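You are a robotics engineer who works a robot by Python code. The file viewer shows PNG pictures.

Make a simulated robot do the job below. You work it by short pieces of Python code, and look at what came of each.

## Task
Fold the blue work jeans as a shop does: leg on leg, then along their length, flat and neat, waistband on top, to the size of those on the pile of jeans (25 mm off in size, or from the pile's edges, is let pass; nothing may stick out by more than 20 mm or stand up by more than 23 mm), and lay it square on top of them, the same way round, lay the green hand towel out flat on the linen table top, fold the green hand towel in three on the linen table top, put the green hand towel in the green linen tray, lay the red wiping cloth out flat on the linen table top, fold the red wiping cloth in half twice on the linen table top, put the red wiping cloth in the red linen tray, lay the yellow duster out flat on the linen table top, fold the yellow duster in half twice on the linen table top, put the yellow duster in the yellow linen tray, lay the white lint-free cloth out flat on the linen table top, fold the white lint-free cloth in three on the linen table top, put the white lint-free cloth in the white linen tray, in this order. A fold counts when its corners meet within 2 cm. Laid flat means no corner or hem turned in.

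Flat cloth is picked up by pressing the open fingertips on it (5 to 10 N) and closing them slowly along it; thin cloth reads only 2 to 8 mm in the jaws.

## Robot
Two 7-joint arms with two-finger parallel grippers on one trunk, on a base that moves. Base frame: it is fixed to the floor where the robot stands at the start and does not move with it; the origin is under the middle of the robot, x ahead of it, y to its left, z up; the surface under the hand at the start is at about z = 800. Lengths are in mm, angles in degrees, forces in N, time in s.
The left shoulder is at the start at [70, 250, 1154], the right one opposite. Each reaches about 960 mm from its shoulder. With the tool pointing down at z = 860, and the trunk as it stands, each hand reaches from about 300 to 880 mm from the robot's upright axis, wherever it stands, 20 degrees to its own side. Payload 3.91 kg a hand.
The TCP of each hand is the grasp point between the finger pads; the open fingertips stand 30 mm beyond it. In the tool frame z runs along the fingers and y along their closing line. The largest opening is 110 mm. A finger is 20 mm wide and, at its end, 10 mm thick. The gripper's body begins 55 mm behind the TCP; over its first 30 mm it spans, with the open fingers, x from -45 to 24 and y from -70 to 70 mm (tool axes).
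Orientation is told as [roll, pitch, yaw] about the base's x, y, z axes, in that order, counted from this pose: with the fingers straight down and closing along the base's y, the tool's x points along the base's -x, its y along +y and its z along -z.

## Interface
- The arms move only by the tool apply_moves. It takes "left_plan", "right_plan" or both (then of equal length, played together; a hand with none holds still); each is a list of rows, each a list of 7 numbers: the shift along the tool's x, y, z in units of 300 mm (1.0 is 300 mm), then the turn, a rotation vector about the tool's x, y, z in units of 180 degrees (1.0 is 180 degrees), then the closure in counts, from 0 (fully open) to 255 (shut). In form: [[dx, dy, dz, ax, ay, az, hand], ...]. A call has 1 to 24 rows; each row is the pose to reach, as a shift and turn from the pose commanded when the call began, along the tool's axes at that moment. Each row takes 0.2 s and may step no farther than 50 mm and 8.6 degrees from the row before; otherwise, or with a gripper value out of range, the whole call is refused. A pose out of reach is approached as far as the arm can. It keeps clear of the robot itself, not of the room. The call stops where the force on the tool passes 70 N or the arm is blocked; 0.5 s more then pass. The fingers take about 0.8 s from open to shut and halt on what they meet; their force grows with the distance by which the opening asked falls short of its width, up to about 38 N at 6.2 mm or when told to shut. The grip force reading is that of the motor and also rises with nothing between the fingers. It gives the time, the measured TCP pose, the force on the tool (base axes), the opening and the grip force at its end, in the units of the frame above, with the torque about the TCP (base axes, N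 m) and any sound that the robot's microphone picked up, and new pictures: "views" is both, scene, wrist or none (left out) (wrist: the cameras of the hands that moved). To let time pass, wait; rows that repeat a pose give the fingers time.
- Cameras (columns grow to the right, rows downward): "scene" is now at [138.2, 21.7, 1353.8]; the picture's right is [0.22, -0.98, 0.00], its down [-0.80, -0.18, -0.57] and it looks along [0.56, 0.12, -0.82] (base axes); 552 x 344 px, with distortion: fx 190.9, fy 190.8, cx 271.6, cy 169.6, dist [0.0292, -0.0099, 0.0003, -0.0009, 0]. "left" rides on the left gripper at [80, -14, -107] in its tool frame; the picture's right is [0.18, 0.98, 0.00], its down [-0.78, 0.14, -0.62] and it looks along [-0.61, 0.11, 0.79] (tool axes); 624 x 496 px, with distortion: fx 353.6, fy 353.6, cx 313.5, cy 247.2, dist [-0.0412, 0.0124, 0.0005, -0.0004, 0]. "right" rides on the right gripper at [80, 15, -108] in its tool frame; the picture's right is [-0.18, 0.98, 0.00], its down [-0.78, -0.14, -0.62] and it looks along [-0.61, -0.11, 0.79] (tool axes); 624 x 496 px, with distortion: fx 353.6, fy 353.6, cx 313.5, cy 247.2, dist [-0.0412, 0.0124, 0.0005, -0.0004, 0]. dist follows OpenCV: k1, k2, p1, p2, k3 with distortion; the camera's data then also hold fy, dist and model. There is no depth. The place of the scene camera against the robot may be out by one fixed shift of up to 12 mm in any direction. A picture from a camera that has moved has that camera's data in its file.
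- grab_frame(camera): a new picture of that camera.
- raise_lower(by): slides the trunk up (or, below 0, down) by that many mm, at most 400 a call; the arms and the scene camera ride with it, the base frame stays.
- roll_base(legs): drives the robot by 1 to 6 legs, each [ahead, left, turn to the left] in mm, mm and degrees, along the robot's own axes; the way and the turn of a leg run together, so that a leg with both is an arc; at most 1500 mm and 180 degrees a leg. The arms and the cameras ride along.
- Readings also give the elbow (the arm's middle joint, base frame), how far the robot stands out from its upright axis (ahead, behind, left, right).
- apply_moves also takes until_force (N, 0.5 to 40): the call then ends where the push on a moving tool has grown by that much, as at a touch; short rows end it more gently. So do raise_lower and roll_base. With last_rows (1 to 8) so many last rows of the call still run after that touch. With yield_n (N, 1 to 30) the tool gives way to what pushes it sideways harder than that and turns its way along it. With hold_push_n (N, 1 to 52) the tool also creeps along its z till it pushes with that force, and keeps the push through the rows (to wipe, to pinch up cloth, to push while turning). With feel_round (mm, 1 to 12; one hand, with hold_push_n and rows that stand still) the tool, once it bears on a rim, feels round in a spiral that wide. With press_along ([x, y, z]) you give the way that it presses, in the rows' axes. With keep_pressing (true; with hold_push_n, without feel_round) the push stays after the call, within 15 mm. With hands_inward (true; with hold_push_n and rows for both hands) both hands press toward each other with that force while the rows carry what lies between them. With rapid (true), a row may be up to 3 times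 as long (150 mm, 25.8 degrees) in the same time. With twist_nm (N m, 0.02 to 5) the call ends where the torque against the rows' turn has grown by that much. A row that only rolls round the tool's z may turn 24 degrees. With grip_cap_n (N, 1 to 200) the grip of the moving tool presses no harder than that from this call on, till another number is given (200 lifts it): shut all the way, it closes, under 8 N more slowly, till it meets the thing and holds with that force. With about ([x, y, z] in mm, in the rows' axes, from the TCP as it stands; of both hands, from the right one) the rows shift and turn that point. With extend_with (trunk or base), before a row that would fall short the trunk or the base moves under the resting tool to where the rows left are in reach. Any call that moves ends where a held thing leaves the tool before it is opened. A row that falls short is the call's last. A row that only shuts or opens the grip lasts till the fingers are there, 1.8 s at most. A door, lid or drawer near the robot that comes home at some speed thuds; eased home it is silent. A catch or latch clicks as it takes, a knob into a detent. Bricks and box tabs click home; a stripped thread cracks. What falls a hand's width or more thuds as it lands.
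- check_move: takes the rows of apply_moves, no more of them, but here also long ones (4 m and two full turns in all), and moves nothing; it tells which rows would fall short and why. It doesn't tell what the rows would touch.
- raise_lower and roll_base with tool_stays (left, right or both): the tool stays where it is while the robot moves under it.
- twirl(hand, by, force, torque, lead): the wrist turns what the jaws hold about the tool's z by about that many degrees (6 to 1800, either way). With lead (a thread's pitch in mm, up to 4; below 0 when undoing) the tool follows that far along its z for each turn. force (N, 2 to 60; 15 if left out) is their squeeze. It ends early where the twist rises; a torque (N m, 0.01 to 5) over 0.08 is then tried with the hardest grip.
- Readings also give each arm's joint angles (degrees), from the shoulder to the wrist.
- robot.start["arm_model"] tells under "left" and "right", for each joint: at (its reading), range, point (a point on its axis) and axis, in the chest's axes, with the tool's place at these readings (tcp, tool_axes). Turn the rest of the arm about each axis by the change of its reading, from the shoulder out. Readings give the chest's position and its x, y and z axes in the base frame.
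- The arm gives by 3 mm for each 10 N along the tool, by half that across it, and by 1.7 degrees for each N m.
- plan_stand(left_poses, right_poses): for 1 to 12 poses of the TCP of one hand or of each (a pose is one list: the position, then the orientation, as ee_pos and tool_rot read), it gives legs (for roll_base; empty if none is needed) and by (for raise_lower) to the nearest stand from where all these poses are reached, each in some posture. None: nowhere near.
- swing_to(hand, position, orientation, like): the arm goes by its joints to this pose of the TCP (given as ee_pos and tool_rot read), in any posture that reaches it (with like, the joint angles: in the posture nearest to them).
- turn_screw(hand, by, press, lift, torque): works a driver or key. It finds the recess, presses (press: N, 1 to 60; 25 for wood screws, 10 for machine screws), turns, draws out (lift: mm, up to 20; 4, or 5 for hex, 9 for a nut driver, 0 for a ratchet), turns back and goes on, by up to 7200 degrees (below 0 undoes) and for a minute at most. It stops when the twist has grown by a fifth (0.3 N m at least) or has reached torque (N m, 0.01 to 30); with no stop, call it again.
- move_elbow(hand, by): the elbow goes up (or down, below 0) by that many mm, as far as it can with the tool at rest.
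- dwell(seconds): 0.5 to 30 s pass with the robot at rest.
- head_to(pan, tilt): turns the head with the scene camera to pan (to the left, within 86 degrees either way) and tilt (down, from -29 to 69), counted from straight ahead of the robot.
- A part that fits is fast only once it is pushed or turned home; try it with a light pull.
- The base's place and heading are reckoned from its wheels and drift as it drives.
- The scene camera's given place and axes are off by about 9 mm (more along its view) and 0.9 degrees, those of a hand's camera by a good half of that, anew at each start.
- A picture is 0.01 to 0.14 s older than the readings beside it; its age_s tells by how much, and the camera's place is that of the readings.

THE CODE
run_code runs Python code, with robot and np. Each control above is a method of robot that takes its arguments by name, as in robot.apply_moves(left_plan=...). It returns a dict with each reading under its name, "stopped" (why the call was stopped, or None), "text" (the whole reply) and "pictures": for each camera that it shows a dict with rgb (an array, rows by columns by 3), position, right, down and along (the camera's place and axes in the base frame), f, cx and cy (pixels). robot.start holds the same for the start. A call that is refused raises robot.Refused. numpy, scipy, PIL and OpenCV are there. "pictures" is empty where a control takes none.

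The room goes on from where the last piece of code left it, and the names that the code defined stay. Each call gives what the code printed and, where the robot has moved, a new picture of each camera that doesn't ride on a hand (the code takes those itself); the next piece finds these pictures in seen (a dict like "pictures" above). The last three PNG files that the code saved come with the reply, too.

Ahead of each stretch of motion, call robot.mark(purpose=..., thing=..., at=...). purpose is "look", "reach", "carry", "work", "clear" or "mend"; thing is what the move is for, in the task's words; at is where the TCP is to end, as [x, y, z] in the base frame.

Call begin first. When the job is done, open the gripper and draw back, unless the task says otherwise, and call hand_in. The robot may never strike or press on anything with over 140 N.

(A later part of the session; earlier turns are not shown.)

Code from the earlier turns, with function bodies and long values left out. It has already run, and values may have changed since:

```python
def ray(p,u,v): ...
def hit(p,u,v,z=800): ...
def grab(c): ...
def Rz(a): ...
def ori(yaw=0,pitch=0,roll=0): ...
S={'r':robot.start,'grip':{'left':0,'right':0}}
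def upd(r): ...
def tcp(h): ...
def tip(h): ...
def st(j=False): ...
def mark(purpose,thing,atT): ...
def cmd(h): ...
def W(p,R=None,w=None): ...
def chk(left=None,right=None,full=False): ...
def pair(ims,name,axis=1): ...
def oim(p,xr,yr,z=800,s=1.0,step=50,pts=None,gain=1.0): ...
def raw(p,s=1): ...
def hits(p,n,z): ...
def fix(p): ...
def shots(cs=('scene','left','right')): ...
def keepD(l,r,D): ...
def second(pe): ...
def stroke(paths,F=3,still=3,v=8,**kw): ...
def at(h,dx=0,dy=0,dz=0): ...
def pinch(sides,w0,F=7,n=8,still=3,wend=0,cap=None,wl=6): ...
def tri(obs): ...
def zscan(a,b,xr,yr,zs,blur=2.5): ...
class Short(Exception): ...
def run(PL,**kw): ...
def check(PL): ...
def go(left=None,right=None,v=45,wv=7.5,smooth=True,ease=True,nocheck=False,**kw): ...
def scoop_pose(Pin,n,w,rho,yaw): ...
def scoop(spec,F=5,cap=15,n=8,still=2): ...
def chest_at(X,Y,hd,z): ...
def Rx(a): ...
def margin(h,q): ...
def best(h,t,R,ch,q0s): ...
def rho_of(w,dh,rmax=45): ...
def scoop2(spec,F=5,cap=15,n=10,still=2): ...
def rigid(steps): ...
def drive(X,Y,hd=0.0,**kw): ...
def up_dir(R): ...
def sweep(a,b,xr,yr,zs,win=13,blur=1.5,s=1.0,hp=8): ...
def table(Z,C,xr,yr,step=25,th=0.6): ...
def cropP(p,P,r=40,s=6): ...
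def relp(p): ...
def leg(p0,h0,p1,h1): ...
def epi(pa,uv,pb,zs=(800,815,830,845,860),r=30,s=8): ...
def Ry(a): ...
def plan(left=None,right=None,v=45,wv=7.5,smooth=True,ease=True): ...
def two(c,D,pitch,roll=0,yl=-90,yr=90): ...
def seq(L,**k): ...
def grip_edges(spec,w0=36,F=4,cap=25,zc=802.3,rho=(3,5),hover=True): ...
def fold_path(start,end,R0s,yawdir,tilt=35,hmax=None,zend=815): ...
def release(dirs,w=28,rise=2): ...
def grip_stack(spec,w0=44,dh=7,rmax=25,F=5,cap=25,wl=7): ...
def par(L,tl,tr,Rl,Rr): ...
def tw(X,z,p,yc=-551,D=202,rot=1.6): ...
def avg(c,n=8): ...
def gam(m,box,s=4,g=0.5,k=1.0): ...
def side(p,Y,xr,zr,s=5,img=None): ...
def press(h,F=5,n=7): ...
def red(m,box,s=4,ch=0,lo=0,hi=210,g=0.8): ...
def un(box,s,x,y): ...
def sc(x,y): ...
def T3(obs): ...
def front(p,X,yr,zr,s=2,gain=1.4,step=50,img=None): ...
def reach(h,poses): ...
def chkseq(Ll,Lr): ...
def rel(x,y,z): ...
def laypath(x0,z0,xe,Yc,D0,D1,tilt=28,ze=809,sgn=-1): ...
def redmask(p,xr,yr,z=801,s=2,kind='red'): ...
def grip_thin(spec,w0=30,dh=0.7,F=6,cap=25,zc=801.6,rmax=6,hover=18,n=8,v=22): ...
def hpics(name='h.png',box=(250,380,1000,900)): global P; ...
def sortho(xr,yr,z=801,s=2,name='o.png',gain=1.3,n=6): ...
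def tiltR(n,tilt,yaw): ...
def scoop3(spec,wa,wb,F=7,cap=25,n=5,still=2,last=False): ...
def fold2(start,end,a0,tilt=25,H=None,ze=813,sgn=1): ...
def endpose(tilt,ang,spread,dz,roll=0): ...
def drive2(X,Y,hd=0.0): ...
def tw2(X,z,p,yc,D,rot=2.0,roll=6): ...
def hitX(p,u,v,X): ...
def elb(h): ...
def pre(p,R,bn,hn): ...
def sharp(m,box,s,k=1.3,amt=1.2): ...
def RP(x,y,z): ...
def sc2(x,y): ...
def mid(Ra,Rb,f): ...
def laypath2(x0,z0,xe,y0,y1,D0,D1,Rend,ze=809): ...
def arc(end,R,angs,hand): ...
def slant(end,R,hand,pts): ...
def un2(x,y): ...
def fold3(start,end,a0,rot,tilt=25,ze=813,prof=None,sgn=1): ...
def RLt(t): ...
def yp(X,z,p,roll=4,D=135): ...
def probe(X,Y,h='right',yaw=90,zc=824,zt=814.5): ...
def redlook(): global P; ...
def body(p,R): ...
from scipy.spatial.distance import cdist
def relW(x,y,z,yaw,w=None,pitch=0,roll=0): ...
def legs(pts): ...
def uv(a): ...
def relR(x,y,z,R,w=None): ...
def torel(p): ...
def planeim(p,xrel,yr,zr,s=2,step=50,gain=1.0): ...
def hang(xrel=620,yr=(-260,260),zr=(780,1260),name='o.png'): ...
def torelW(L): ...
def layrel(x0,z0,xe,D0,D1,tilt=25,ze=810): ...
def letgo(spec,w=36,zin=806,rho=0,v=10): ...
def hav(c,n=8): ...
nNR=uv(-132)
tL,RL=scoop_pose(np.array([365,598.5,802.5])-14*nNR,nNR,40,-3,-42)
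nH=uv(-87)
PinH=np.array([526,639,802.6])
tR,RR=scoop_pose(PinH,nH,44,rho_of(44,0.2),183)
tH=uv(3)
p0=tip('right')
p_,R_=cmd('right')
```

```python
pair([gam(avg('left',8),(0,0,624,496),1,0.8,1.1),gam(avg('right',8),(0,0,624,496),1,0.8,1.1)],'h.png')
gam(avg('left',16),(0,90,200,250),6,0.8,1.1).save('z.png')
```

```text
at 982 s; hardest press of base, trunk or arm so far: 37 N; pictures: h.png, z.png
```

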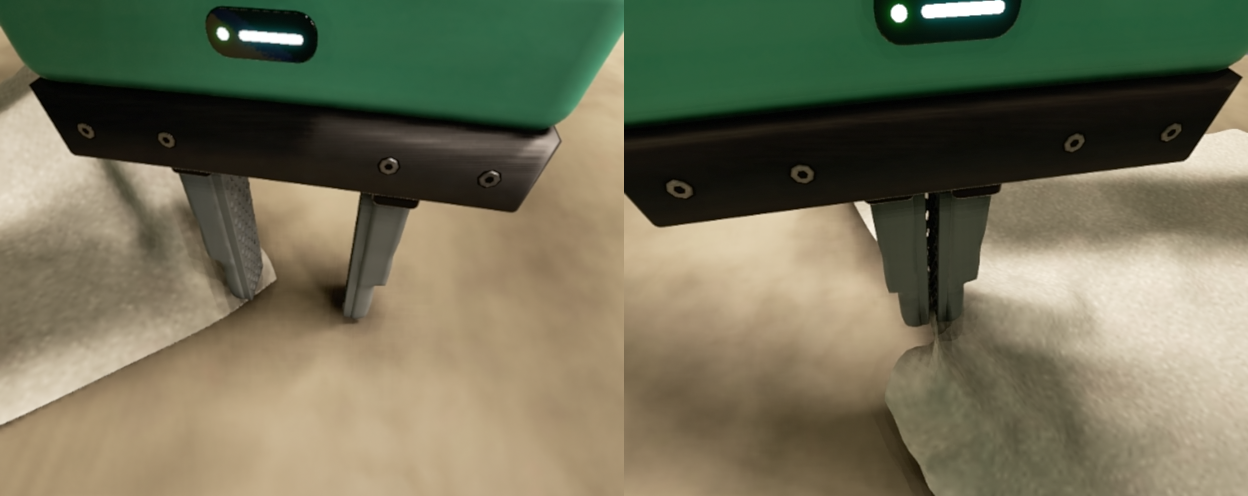

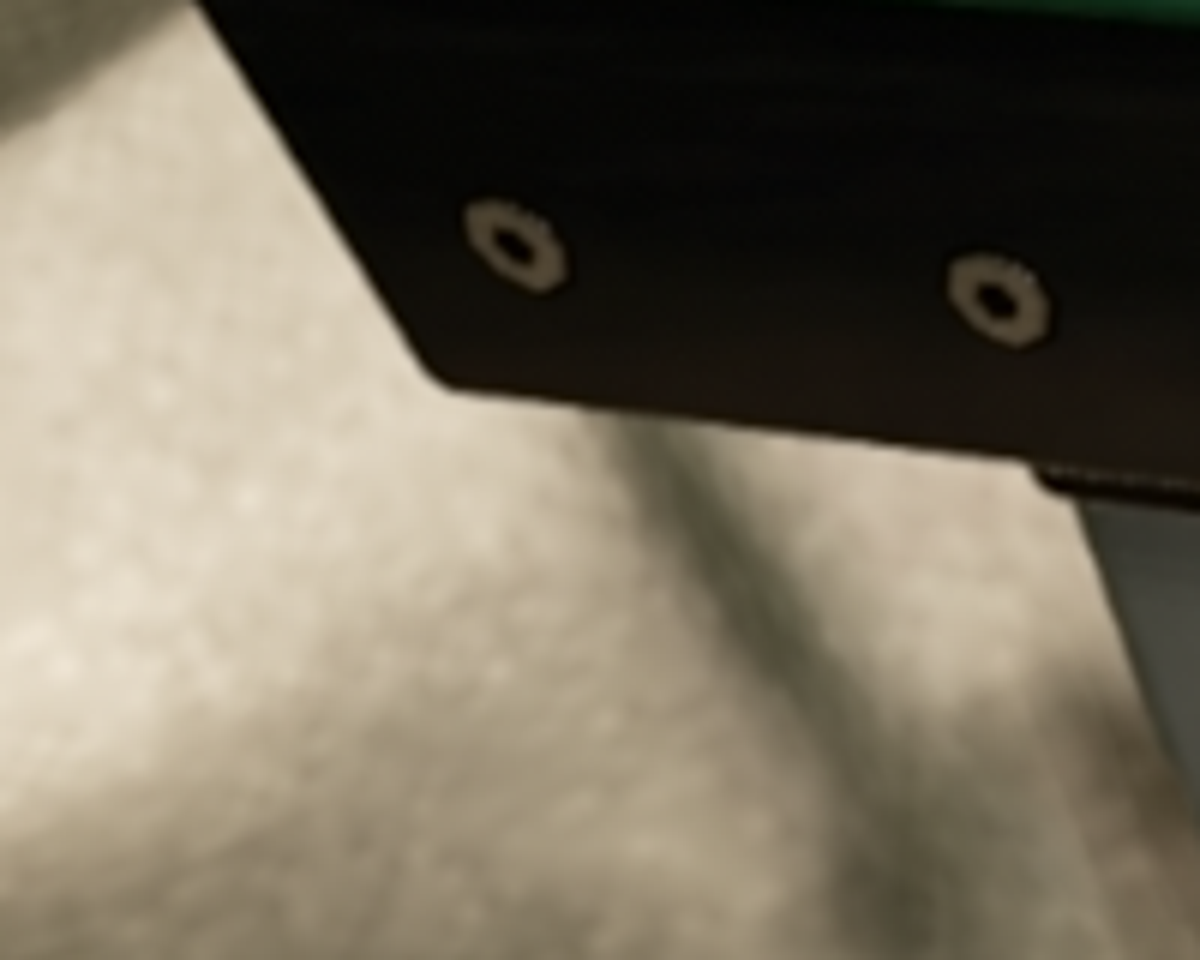

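```python
tgt=np.array([585,640,838.])
for yaw in (20,35):
  for lean in (25,32,40):
    for dist in (150,190):
        R_=Rz(yaw)@Ry(-lean)@ori(0)
        t_=tgt-dist*uv(yaw); t_[2]=825
        cam=t_-30*R_[:,2]+R_@np.array([80,-14,-107.])
        dep=np.degrees(np.arctan2(cam[2]-tgt[2],np.linalg.norm((tgt-cam)[:2])))
        txt=chkseq([W(at('left',0,0,40),cmd('left')[1]),W(t_,R_)],None)
        print(yaw,lean,dist,np.round(t_),np.round(cam),round(dep,1),'need',42-lean,txt[:110])
```

```text
20 25 150 [444. 589. 825.] [326. 531. 915.] 15.4 need 17 every row is in reach
20 25 190 [406. 575. 825.] [289. 517. 915.] 13.6 need 17 every row is in reach
20 32 150 [444. 589. 825.] [317. 528. 899.] 11.8 need 10 every row is in reach
20 32 190 [406. 575. 825.] [279. 514. 899.] 10.4 need 10 every row is in reach
20 40 150 [444. 589. 825.] [308. 524. 879.] 7.7 need 2 every row is in reach
20 40 190 [406. 575. 825.] [271. 511. 879.] 6.8 need 2 every row is in reach
35 25 150 [462. 554. 825.] [363. 468. 915.] 15.4 need 17 left hand would fall short: row 2 (row 2: the arm would meet the robot's body; short by 6.0 mm and 5.0 degrees
35 25 190 [429. 531. 825.] [331. 445. 915.] 13.6 need 17 left hand would fall short: row 2 (row 2: the arm would meet the robot's body; short by 20.0 mm and 17.0 degre
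35 32 150 [462. 554. 825.] [355. 462. 899.] 11.8 need 10 left hand would fall short: row 2 (row 2: the arm would meet the robot's body; short by 15.0 mm and 12.0 degre
35 32 190 [429. 531. 825.] [322. 439. 899.] 10.4 need 10 left hand would fall short: row 2 (row 2: the arm would meet the robot's body; short by 27.0 mm and 24.0 degre
35 40 150 [462. 554. 825.] [348. 457. 879.] 7.7 need 2 left hand would fall short: row 2 (row 2: the arm would meet the robot's body; short by 23.0 mm and 20.0 degre
35 40 190 [429. 531. 825.] [315. 434. 879.] 6.8 need 2 left hand would fall short: row 2 (row 2: the arm would meet the robot's body; short by 33.0 mm and 30.0 degre
at 982 s; hardest press of base, trunk or arm so far: 37 N; pictures: scene
```

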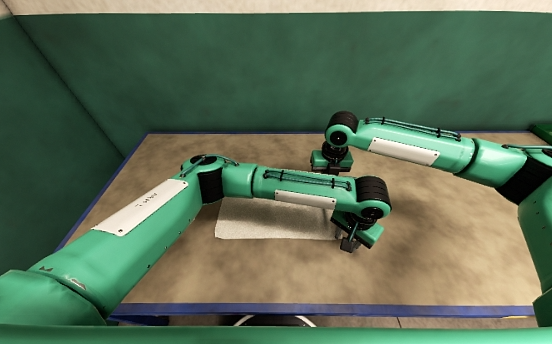

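```python
R_=Rz(22)@Ry(-36)@ori(0)
mark('look','white lint-free cloth',[410,570,850])
go(left=[W(at('left',0,0,18),None,45),W([390,585,838],Rz(-10)@Ry(-15)@ori(0),75),W([425,572,826],R_,100)],v=30); st()
m=avg('left',12)
pair([gam(m,(0,0,624,496),1,0.8,1.1),gam(m,(200,150,420,320),5,0.8,1.2)],'h.png')
```

```text
L tip [423.6 571.4 823.6] ypr [ 22.4 -35.7   0. ] F [ 0.5 -0.5  0.2] w 100.3 gf 0.1 
R tip [533.2 647.9 856.8] ypr [-177.4    0.    -0.9] F [-0.7  0.7 -0.3] w 1.5 gf 33.3 
["left joints allow a turn about the tool's z of: [300.0, -30.0]", 'hardest press of base, trunk or arm so far: 37 N', 'stops so far: 1']
at 985 s; hardest press of base, trunk or arm so far: 37 N; pictures: scene, h.png
```

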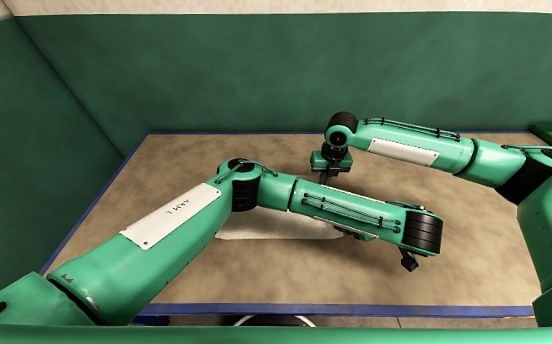

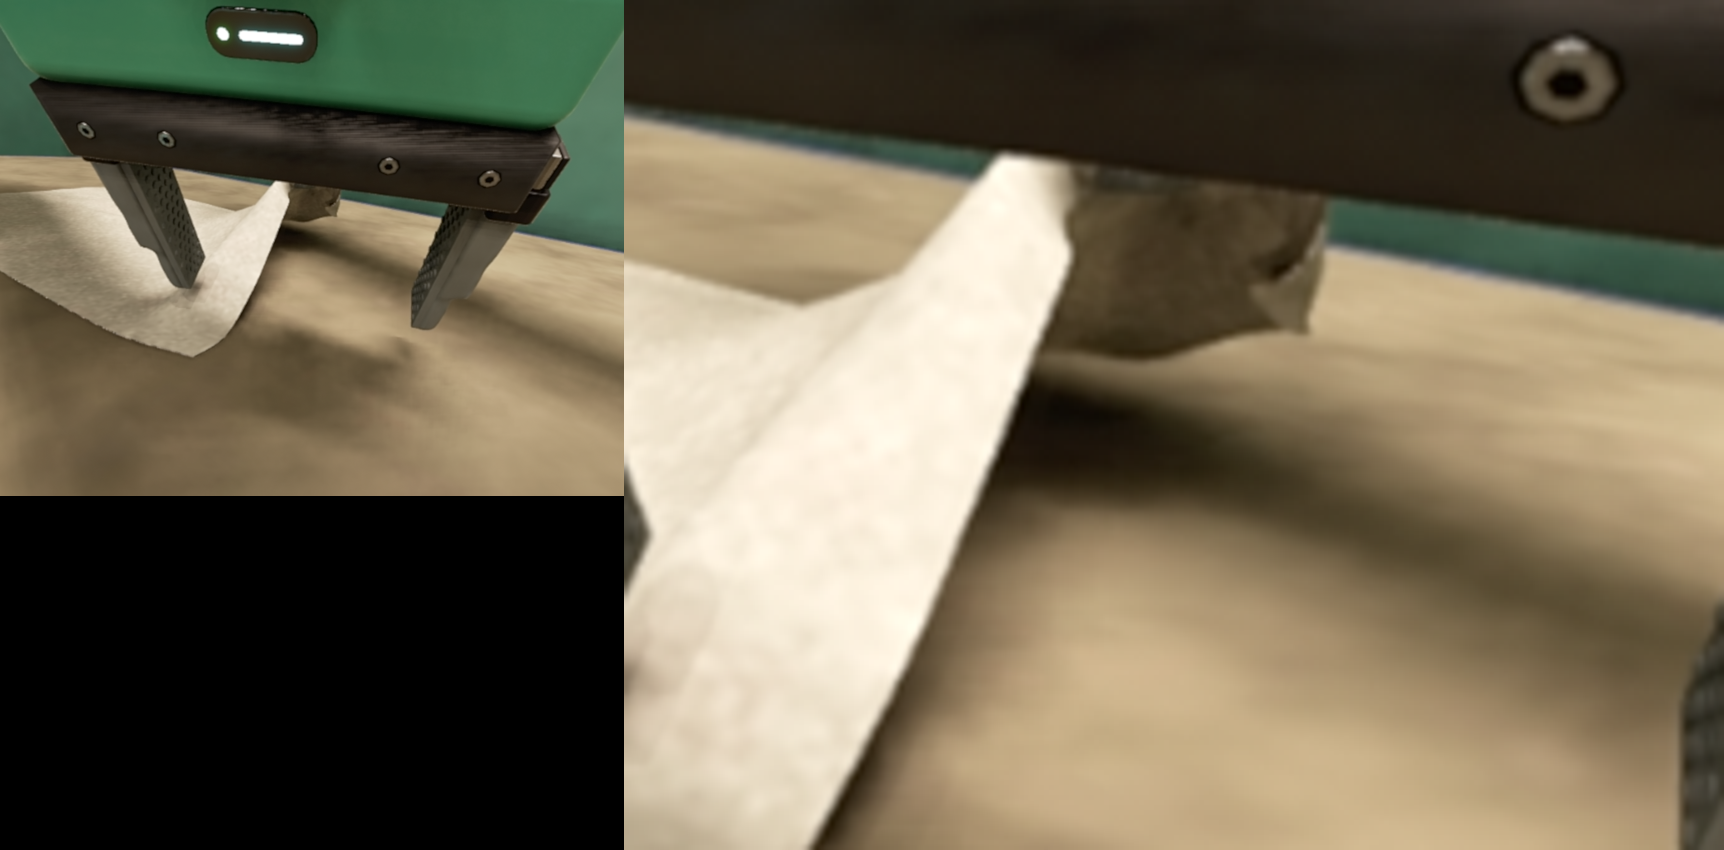

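```python
P=shots(('left','right'))
ml=avg('left',30); mr=avg('right',12)
bl=(295,175,355,235); br=(220,300,380,496)
pair([gam(ml,bl,14,0.7,1.8),gam(mr,br,4,0.8,1.4)],'h.png')
print(P['left']['position'],P['right']['position'])
```

```text
[291.62198739 495.68260454 887.80973839] [607.63903472 637.76537384 989.10729347]
at 985 s; hardest press of base, trunk or arm so far: 37 N; pictures: h.png
```

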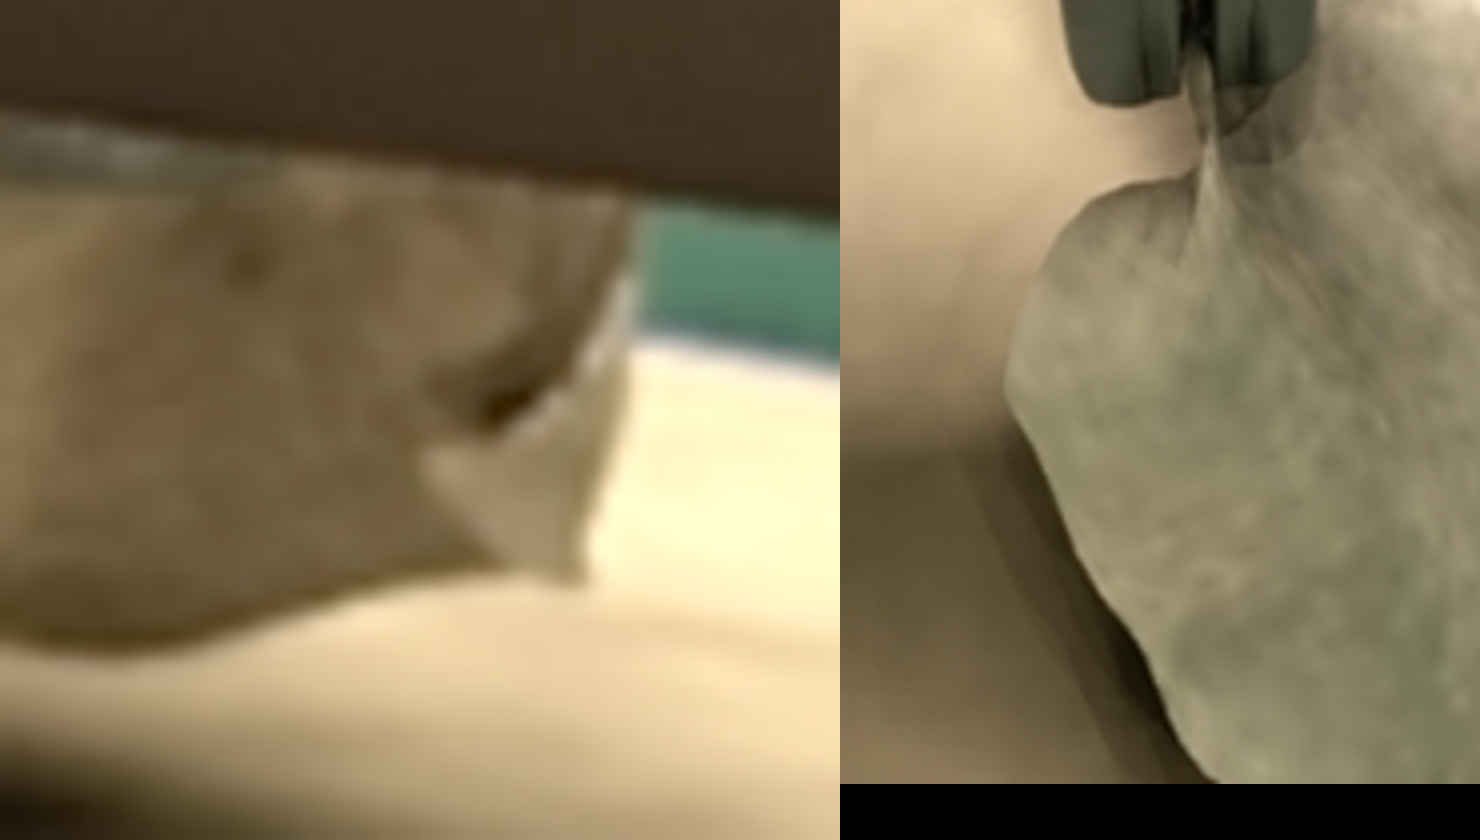

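```python
print('upper',T3([(P['left'],*un(bl,14,636,270)),(P['right'],*un(br,4,165,385))]))
for xy in [(360,770),(310,660),(270,610),(238,555)]:
    print('lower',xy,T3([(P['left'],*un(bl,14,585,582)),(P['right'],*un(br,4,*xy))]))
pl=P['left']; dd=ray(pl,*un(bl,14,420,455)); dd/=np.linalg.norm(dd)
for s in (290,300,310,320,330): print(s,np.round(pl['position']+s*dd,1))
```

```text
upper (array([567.5, 626.1, 850.1]), [array([0.3, 0.1]), array([ 0.6, -0.4])])
lower (360, 770) (array([598.7, 641.1, 823.9]), [array([-0.,  0.]), array([-0.1,  0.1])])
lower (310, 660) (array([589.1, 637. , 825.9]), [array([0.4, 0.1]), array([ 0.8, -0.5])])
lower (270, 610) (array([584.1, 634. , 827. ]), [array([-0.2, -0. ]), array([-0.4,  0.3])])
lower (238, 555) (array([578.8, 631.4, 828.1]), [array([-0.3, -0. ]), array([-0.7,  0.5])])
290 [545.5 627.6 840.2]
300 [554.2 632.1 838.5]
310 [563.  636.7 836.9]
320 [571.7 641.2 835.3]
330 [580.5 645.8 833.6]
at 985 s; hardest press of base, trunk or arm so far: 37 N; pictures: none, as the robot has not moved
```

```python
pl=P['left']
m=avg('left',12); gam(m,(100,160,380,380),5,1.0,1.0).save('h.png')
b1=(0,0)
cn=hit(pl,*un(b1,1,195,356),804); print('near corner',np.round(cn,1))
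# hem plane from the left camera, cut by the vertical plane through the corner and the right jaws
A=np.array([cn[0],cn[1]-3,804.]); Bp=np.array([523,640,855.])
nrm=np.cross(Bp-A,[0,0,1.])
for xy in [(235,327),(250,300),(262,272),(275,240),(289,200)]:
    dd=ray(pl,*un(b1,1,*xy)); s=((A-pl['position'])@nrm)/(dd@nrm); print(xy,np.round(pl['position']+s*dd,1),np.round(hit(pl,*un(b1,1,*xy),802),1))
oim(hav('right'),(380,620),(560,760),840,4,20).save('o.png')
```

```text
near corner [375.8 587.5 804. ]
(235, 327) [409.7 597.3 798.8] [405.5 593.7 802. ]
(250, 300) [429.  604.6 804.3] [432.8 607.6 802. ]
(262, 272) [446.5 611.2 814. ] [471.6 629.9 802. ]
(275, 240) [468.3 619.4 827.5] [543.2 671.8 802. ]
(289, 200) [495.  629.5 849.3] [744.6 793.6 802. ]
at 985 s; hardest press of base, trunk or arm so far: 37 N; pictures: h.png, o.png
```

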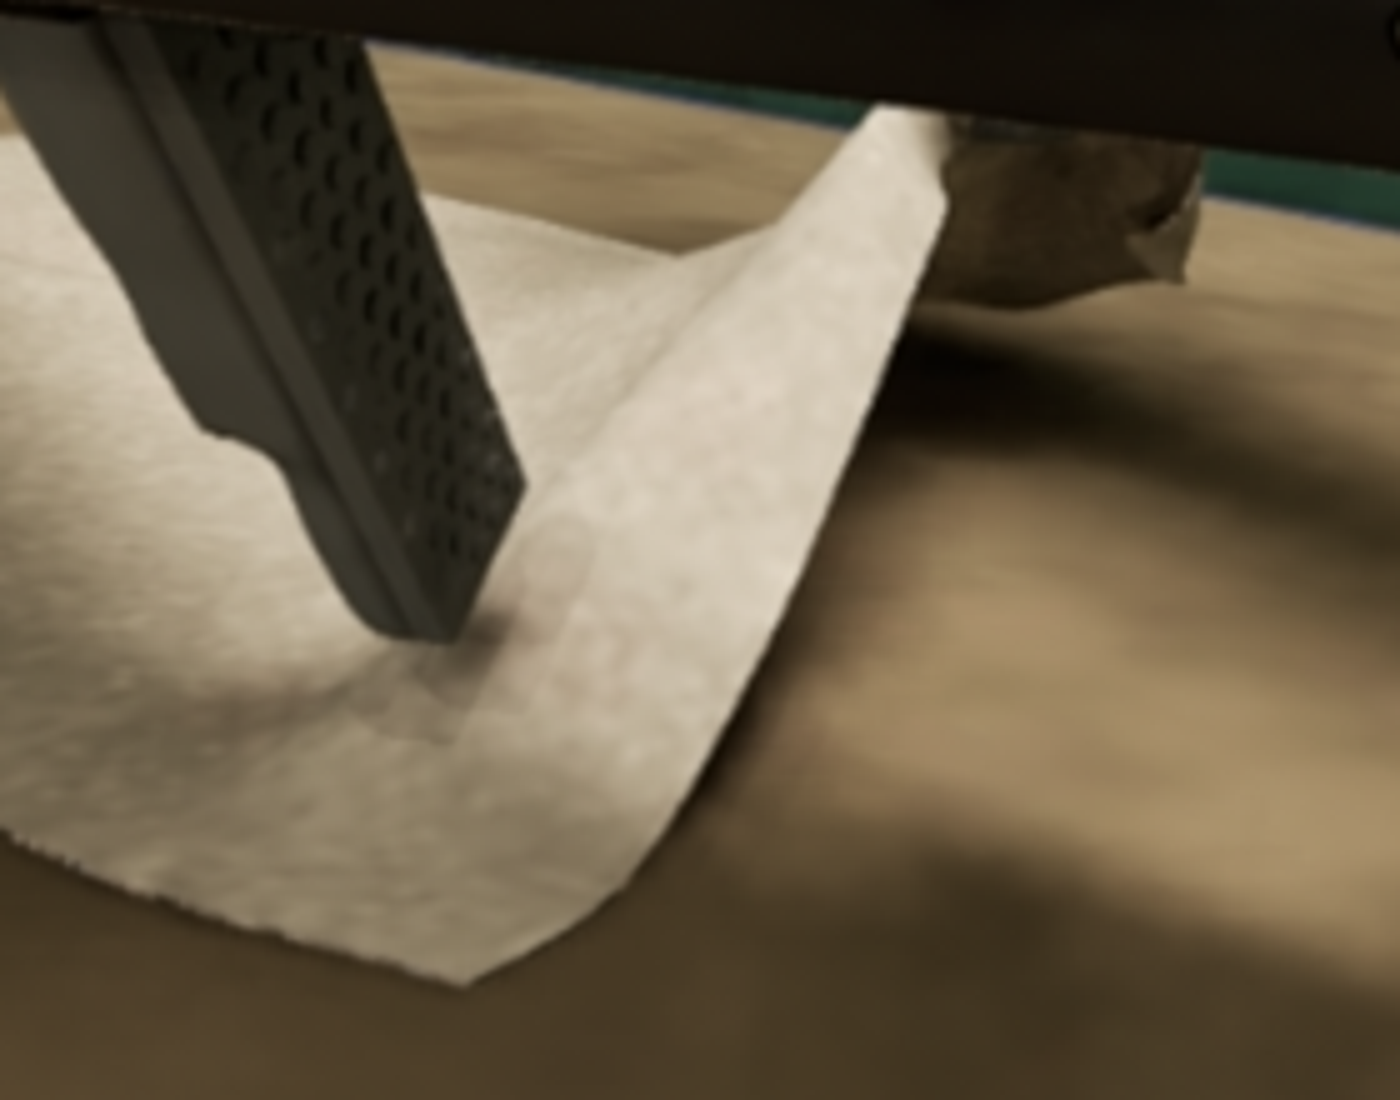

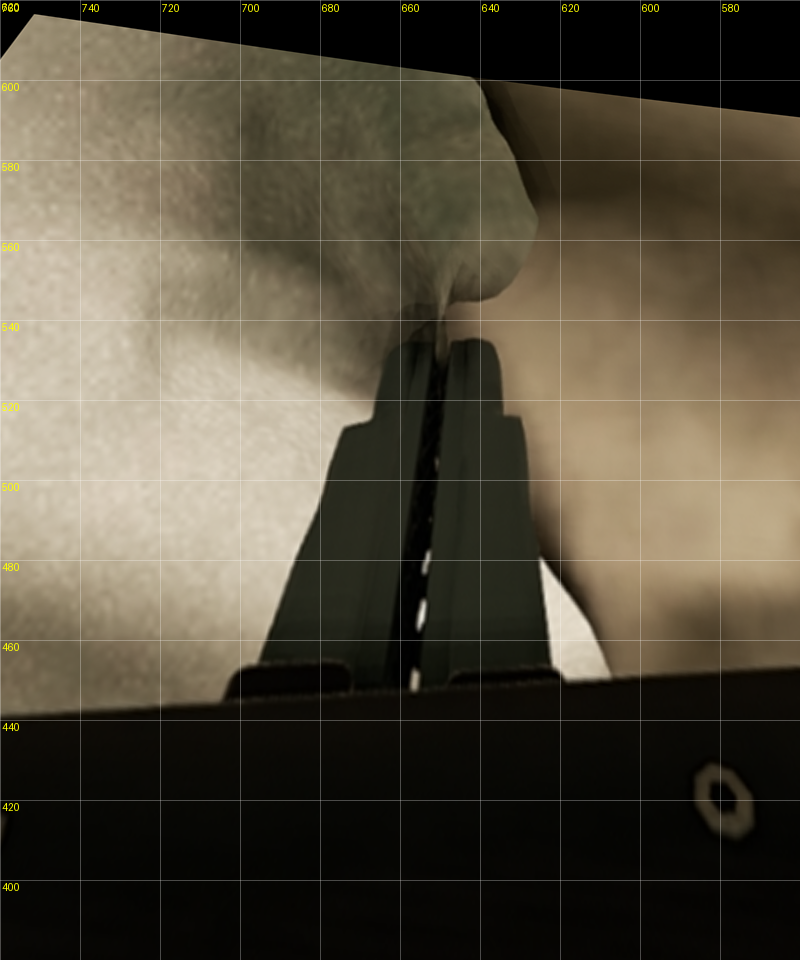

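```python
RLh=Rz(18)@Ry(-36)@Rx(14)@ori(0)
tl=np.array([493,642,826.])
print(RLh[:,1],RLh[:,2], cdist(body(tl,RLh),body(tip('right'),tcp('right')[1])).min())
Lw=[W(tl-38*RLh[:,2]+[-6,-22,4],RLh,70),W(tl-18*RLh[:,2]+[0,-6,0],RLh,54),W(tl+[0,-3,0],RLh,50)]
chk(Lw)
mark('mend','white lint-free cloth',tl-30*RLh[:,2])
go(left=Lw,v=20); st()
pair([gam(avg('left',8),(120,150,460,400),3,0.9,1.1),gam(avg('right',8),(180,170,480,420),3,0.8,1.1)],'h.png')
```

```text
[-0.43507632  0.87886444  0.19571892] [ 0.46765382  0.40632167 -0.78498573] 2.6053496345532827
4 rows; every row is in reach
L tip [493.4 639.1 825.6] ypr [ 17.7 -35.8  14.4] F [-0.3  0.6 -0.5] w 49.8 gf 0.0 
R tip [533.3 647.6 856.9] ypr [-177.4    0.    -0.9] F [0.1 0.4 0.1] w 1.5 gf 32.6 
["left joints allow a turn about the tool's z of: [290.0, -60.0]", 'hardest press of base, trunk or arm so far: 37 N', 'stops so far: 1']
at 987 s; hardest press of base, trunk or arm so far: 37 N; pictures: scene, h.png
```

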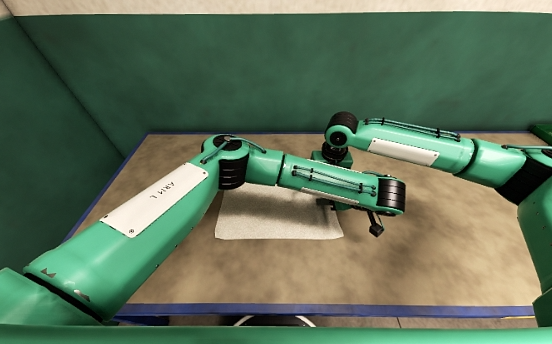

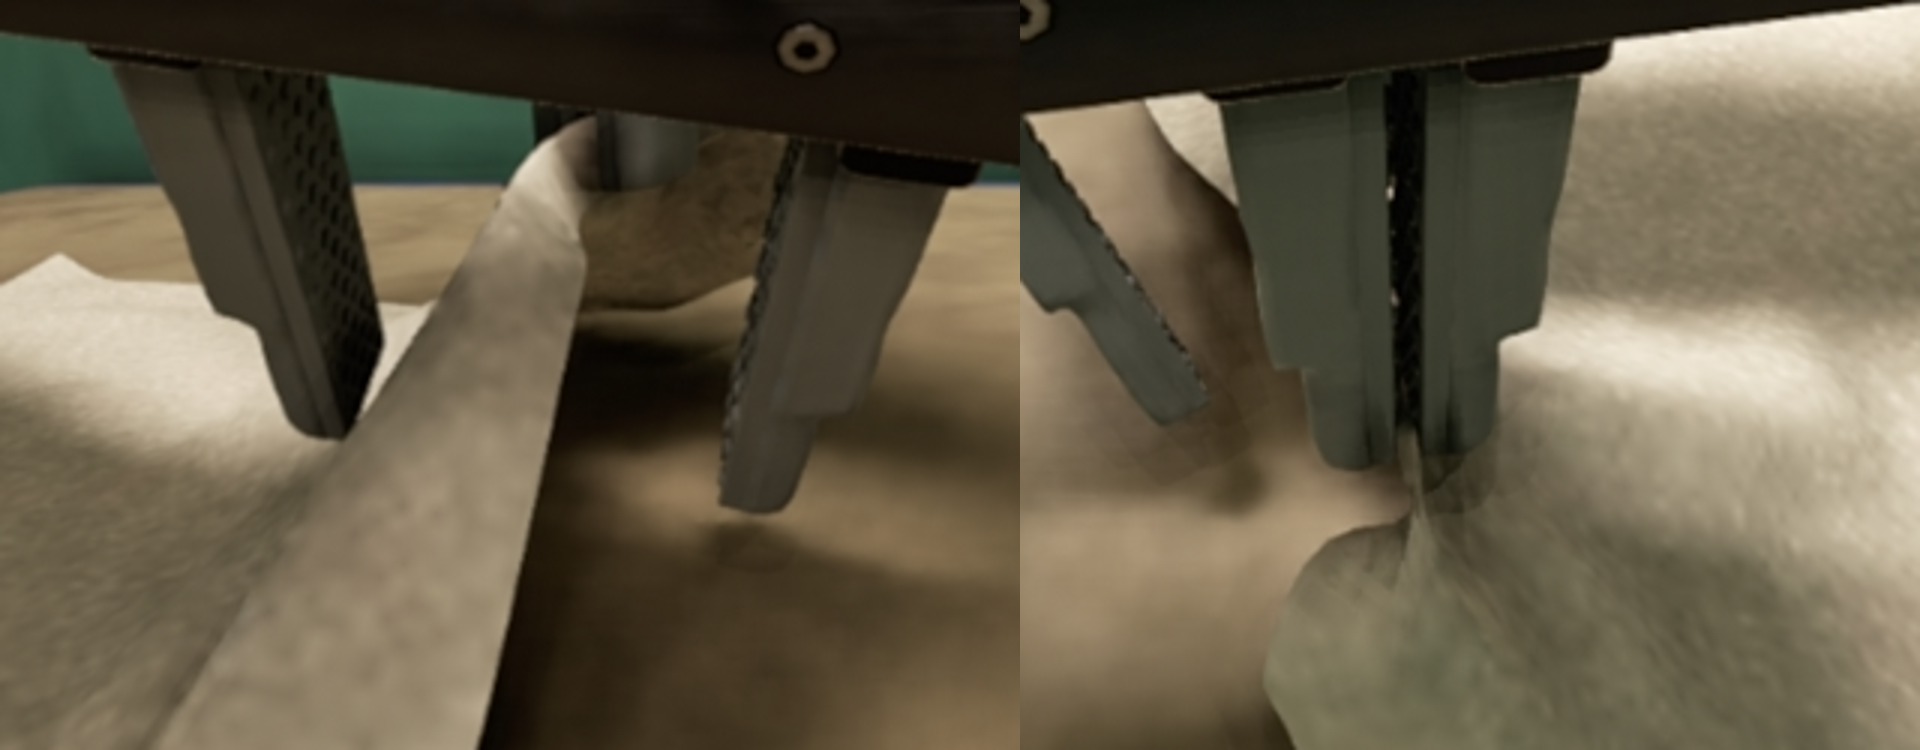

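```python
RLh=cmd('left')[1]; t0=at('left'); yv=RLh[:,1]
print(cdist(body(t0+9*yv,RLh),body(tip('right'),tcp('right')[1])).min())
go(left=[W(t0+4*yv,RLh,28),W(t0+8*yv,RLh,8),W(t0+9*yv,RLh,0),W(t0+9*yv,RLh,0)],v=6,ease=False,grip_cap_n=200); st()
pair([gam(avg('left',8),(120,150,460,400),3,0.9,1.1),gam(avg('right',8),(180,170,480,420),3,0.8,1.1)],'h.png')
```

```text
5.74323569802331
L tip [489.8 645.9 829.4] ypr [ 17.8 -35.7  14.1] F [-0.1 -1.   0.6] w 10.3 gf 38.1 
R tip [533.2 647.8 856.8] ypr [-177.3    0.    -0.9] F [-0.5  0.5 -0.6] w 1.5 gf 32.6 
["left joints allow a turn about the tool's z of: [290.0, -60.0]", 'hardest press of base, trunk or arm so far: 37 N', 'stops so far: 1']
at 988 s; hardest press of base, trunk or arm so far: 37 N; pictures: scene, h.png
```

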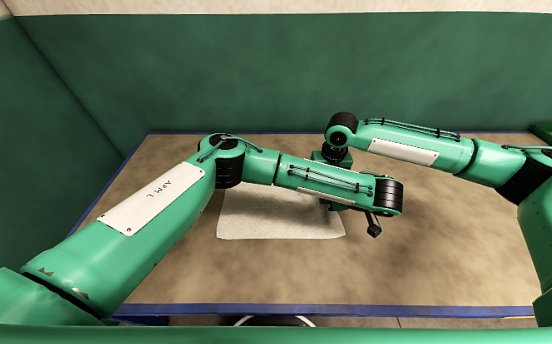

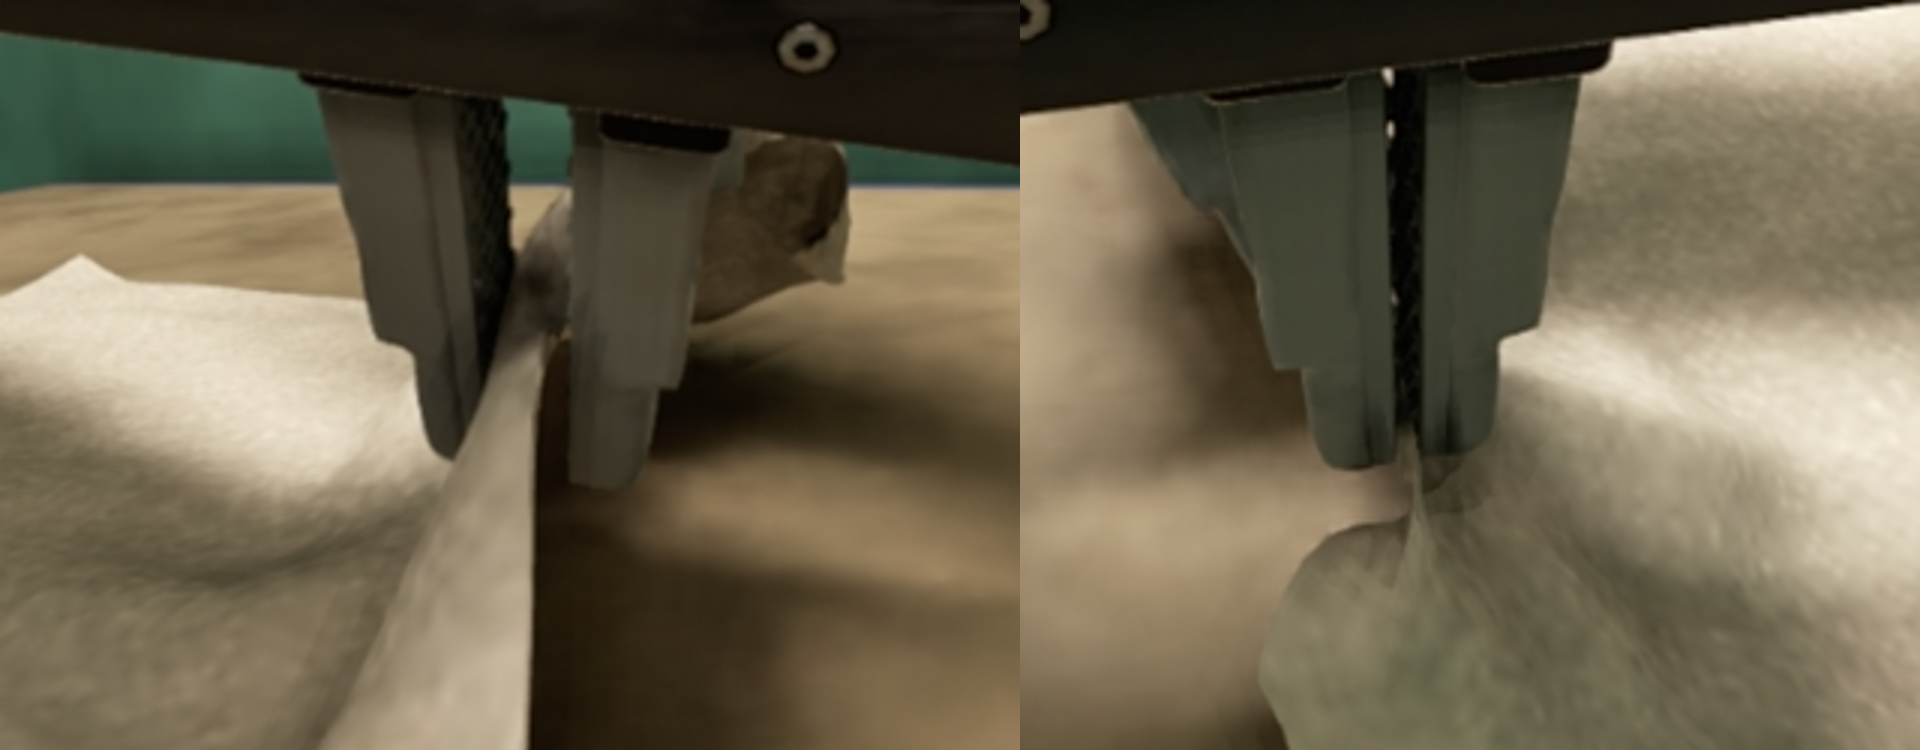

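```python
r=upd(robot.dwell(seconds=0.5)); st()
gam(avg('left',12),(260,200,360,350),7,0.7,1.4).save('h.png')
```

```text
L tip [489.7 645.6 829.4] ypr [ 17.8 -35.7  14.1] F [0.7 0.7 0.8] w 10.3 gf 37.5 
R tip [533.2 647.6 856.8] ypr [-177.4    0.    -0.9] F [-0.7 -0.7 -0.4] w 1.5 gf 32.7 
['hardest press of base, trunk or arm so far: 37 N', 'stops so far: 1']
at 988 s; hardest press of base, trunk or arm so far: 37 N; pictures: scene, h.png
```

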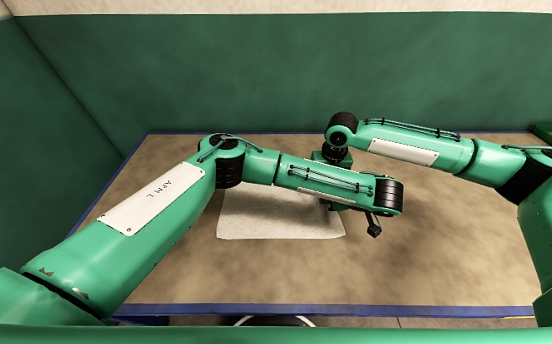

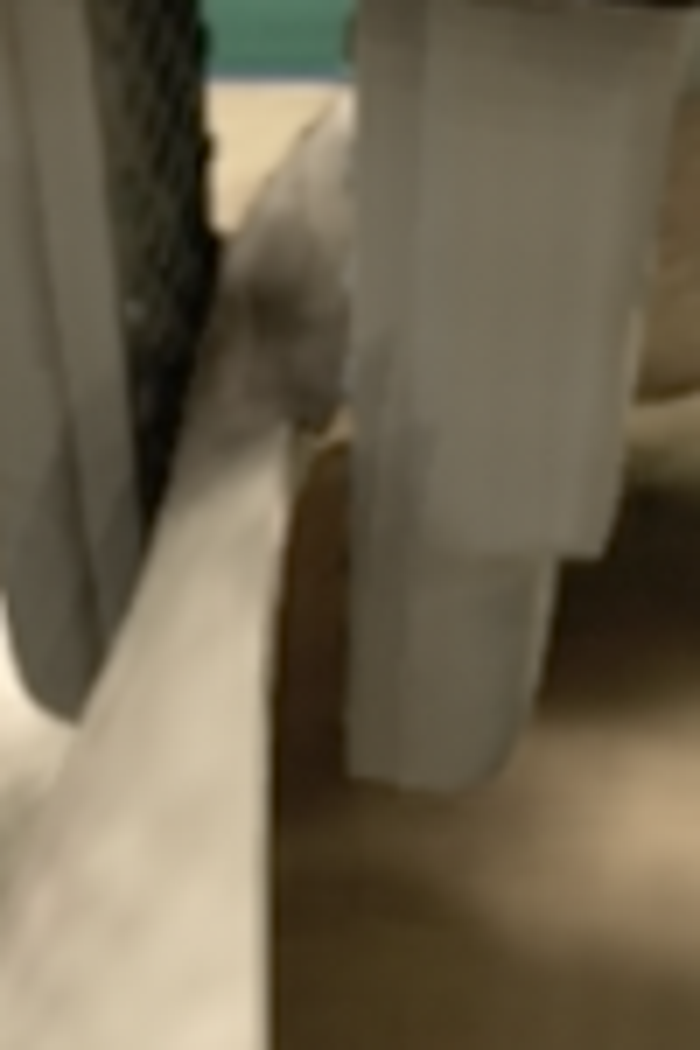

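```python
Rs_=Rx(45)@ori(95)
print(Rs_[:,2])
t0=at('right'); R0_=cmd('right')[1]; l0=at('left'); RLh=cmd('left')[1]
Rw=[W(t0+[0,-4,0],R0_,16),W(t0+[14,-8,22],R0_,26),W([590,590,905],Rx(12)@ori(160),40),W([590,545,890],Rx(32)@ori(122),50),W([560,545,868],Rs_,56)]
Lw=[W(l0,RLh),W(l0,RLh),W(l0+[-4,2,8],RLh),W(l0+[-4,10,55],Rz(-4)@RLh),W(l0+[0,15,98],Rz(-10)@RLh)]
PL=plan(Lw,Rw,25,7.5)
print(check(PL)); print([round(cdist(body(a[0]+30*a[1][:,2],a[1]),body(b[0]+30*b[1][:,2],b[1])).min()) for a,b in zip(PL['left'],PL['right'])])
```

```text
[ 0.          0.70710678 -0.70710678]
every row is in reach
[2, 19, 29, 35, 41, 41, 41, 44, 47, 52, 55, 57, 59, 59, 59, 60]
at 988 s; hardest press of base, trunk or arm so far: 37 N; pictures: scene
```

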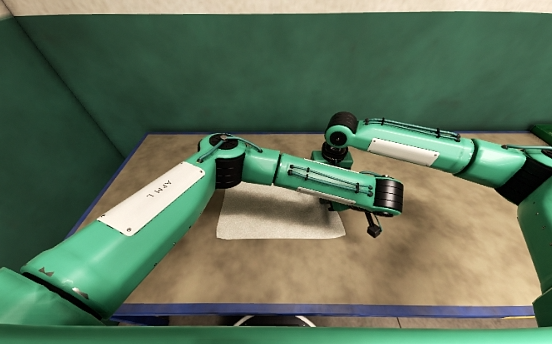

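```python
Rw[0]=W(t0+[5,-2,2],R0_,16)
mark('mend','white lint-free cloth',[560,524,889])
go(Lw,Rw,v=25); st(True)
P=shots(('left','right'))
pair([gam(avg('left',8),(100,130,560,496),2,0.9,1.1),gam(avg('right',8),(100,130,560,496),2,0.8,1.1)],'h.png')
```

```text
L tip [488.3 661.  926.2] ypr [  7.9 -35.9  14.2] F [ 0.7 -0.2 -1.2] w 10.3 gf 38.1 [  94  -12 -101   94   66 -104  114]
R tip [559.6 542.8 869.9] ypr [ 97.1 -44.9  -4.9] F [-0.6  0.2  0.2] w 56.0 gf 0.1 [ 60  64 -70  99 117 -62 -72]
["left joints allow a turn about the tool's z of: [290.0, -60.0]", "right joints allow a turn about the tool's z of: [250.0, -100.0]", 'hardest press of base, trunk or arm so far: 37 N', 'stops so far: 1']
at 992 s; hardest press of base, trunk or arm so far: 37 N; pictures: scene, h.png
```

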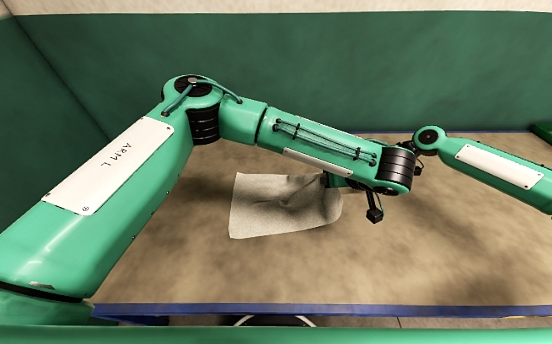

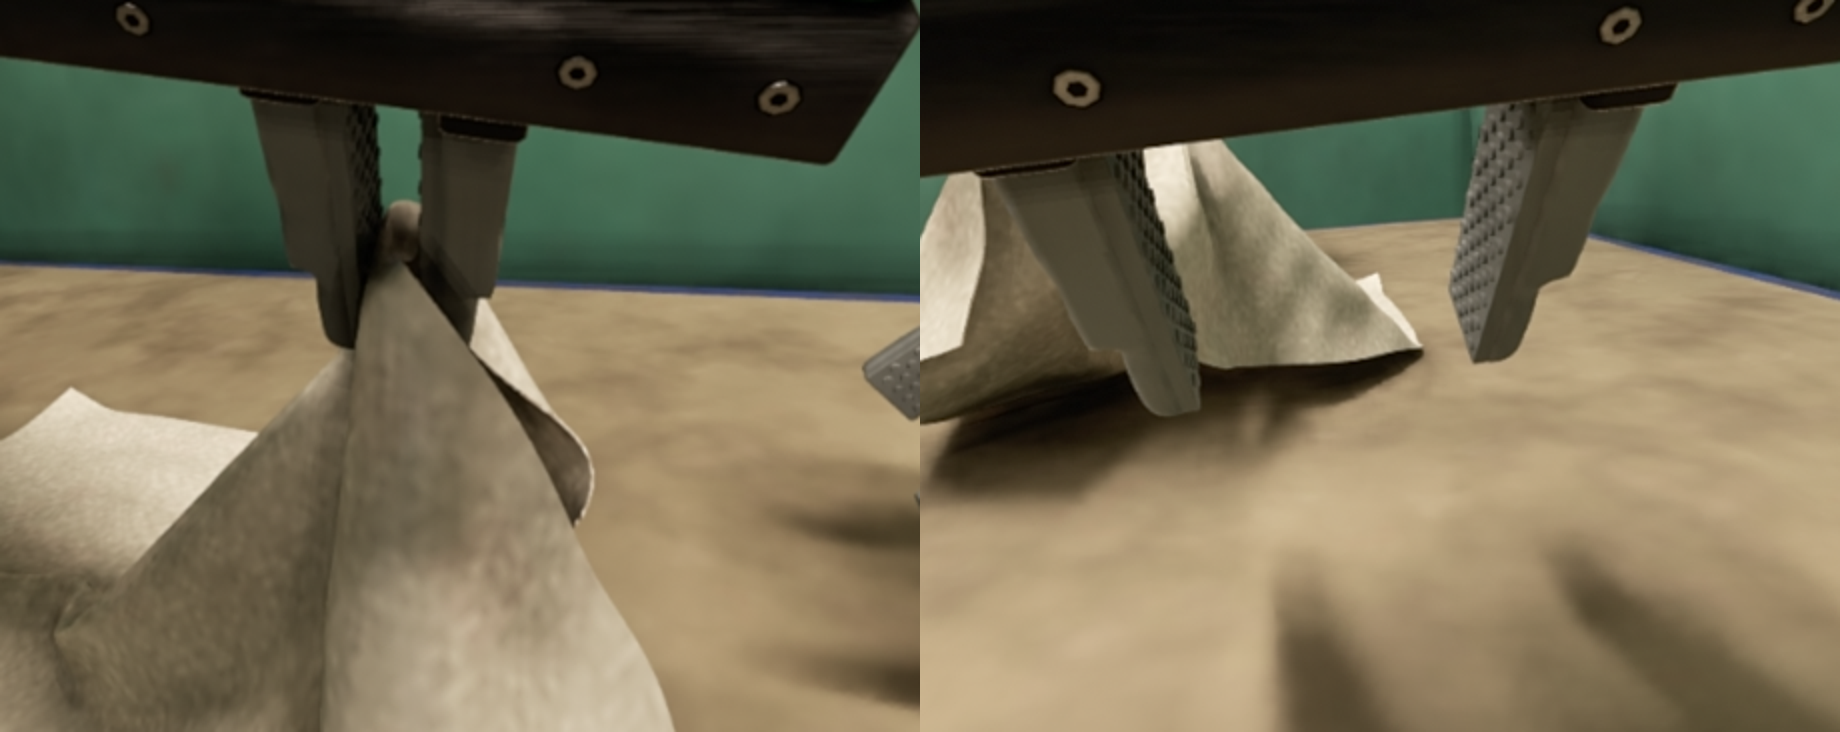

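```python
Rs_=Rx(50)@ori(92)
t=np.array([524,575,872.])
print(cdist(body(t,Rs_),body(tip('left'),tcp('left')[1])).min(), (t-30*Rs_[:,2]+Rs_@np.array([80,15,-108.])))
mark('mend','white lint-free cloth',t-30*Rs_[:,2])
go(right=[W(t,Rs_,60)],v=20); st()
P=shots(('left','right'))
pair([gam(avg('left',8),(250,200,480,450),3,0.9,1.1),gam(avg('right',8),(190,170,450,400),4,0.8,1.1)],'h.png')
```

```text
26.019270644131844 [511.80109733 417.55768912 899.05744849]
L tip [488.4 660.9 926.1] ypr [  7.9 -35.9  14.2] F [0.1 0.8 0.1] w 10.3 gf 37.8 
R tip [524.2 577.  871.5] ypr [ 93.2 -49.7  -2.4] F [0.1 0.2 0.3] w 59.5 gf 0.1 
["right joints allow a turn about the tool's z of: [250.0, -110.0]", 'hardest press of base, trunk or arm so far: 37 N', 'stops so far: 1']
at 994 s; hardest press of base, trunk or arm so far: 37 N; pictures: scene, h.png
```

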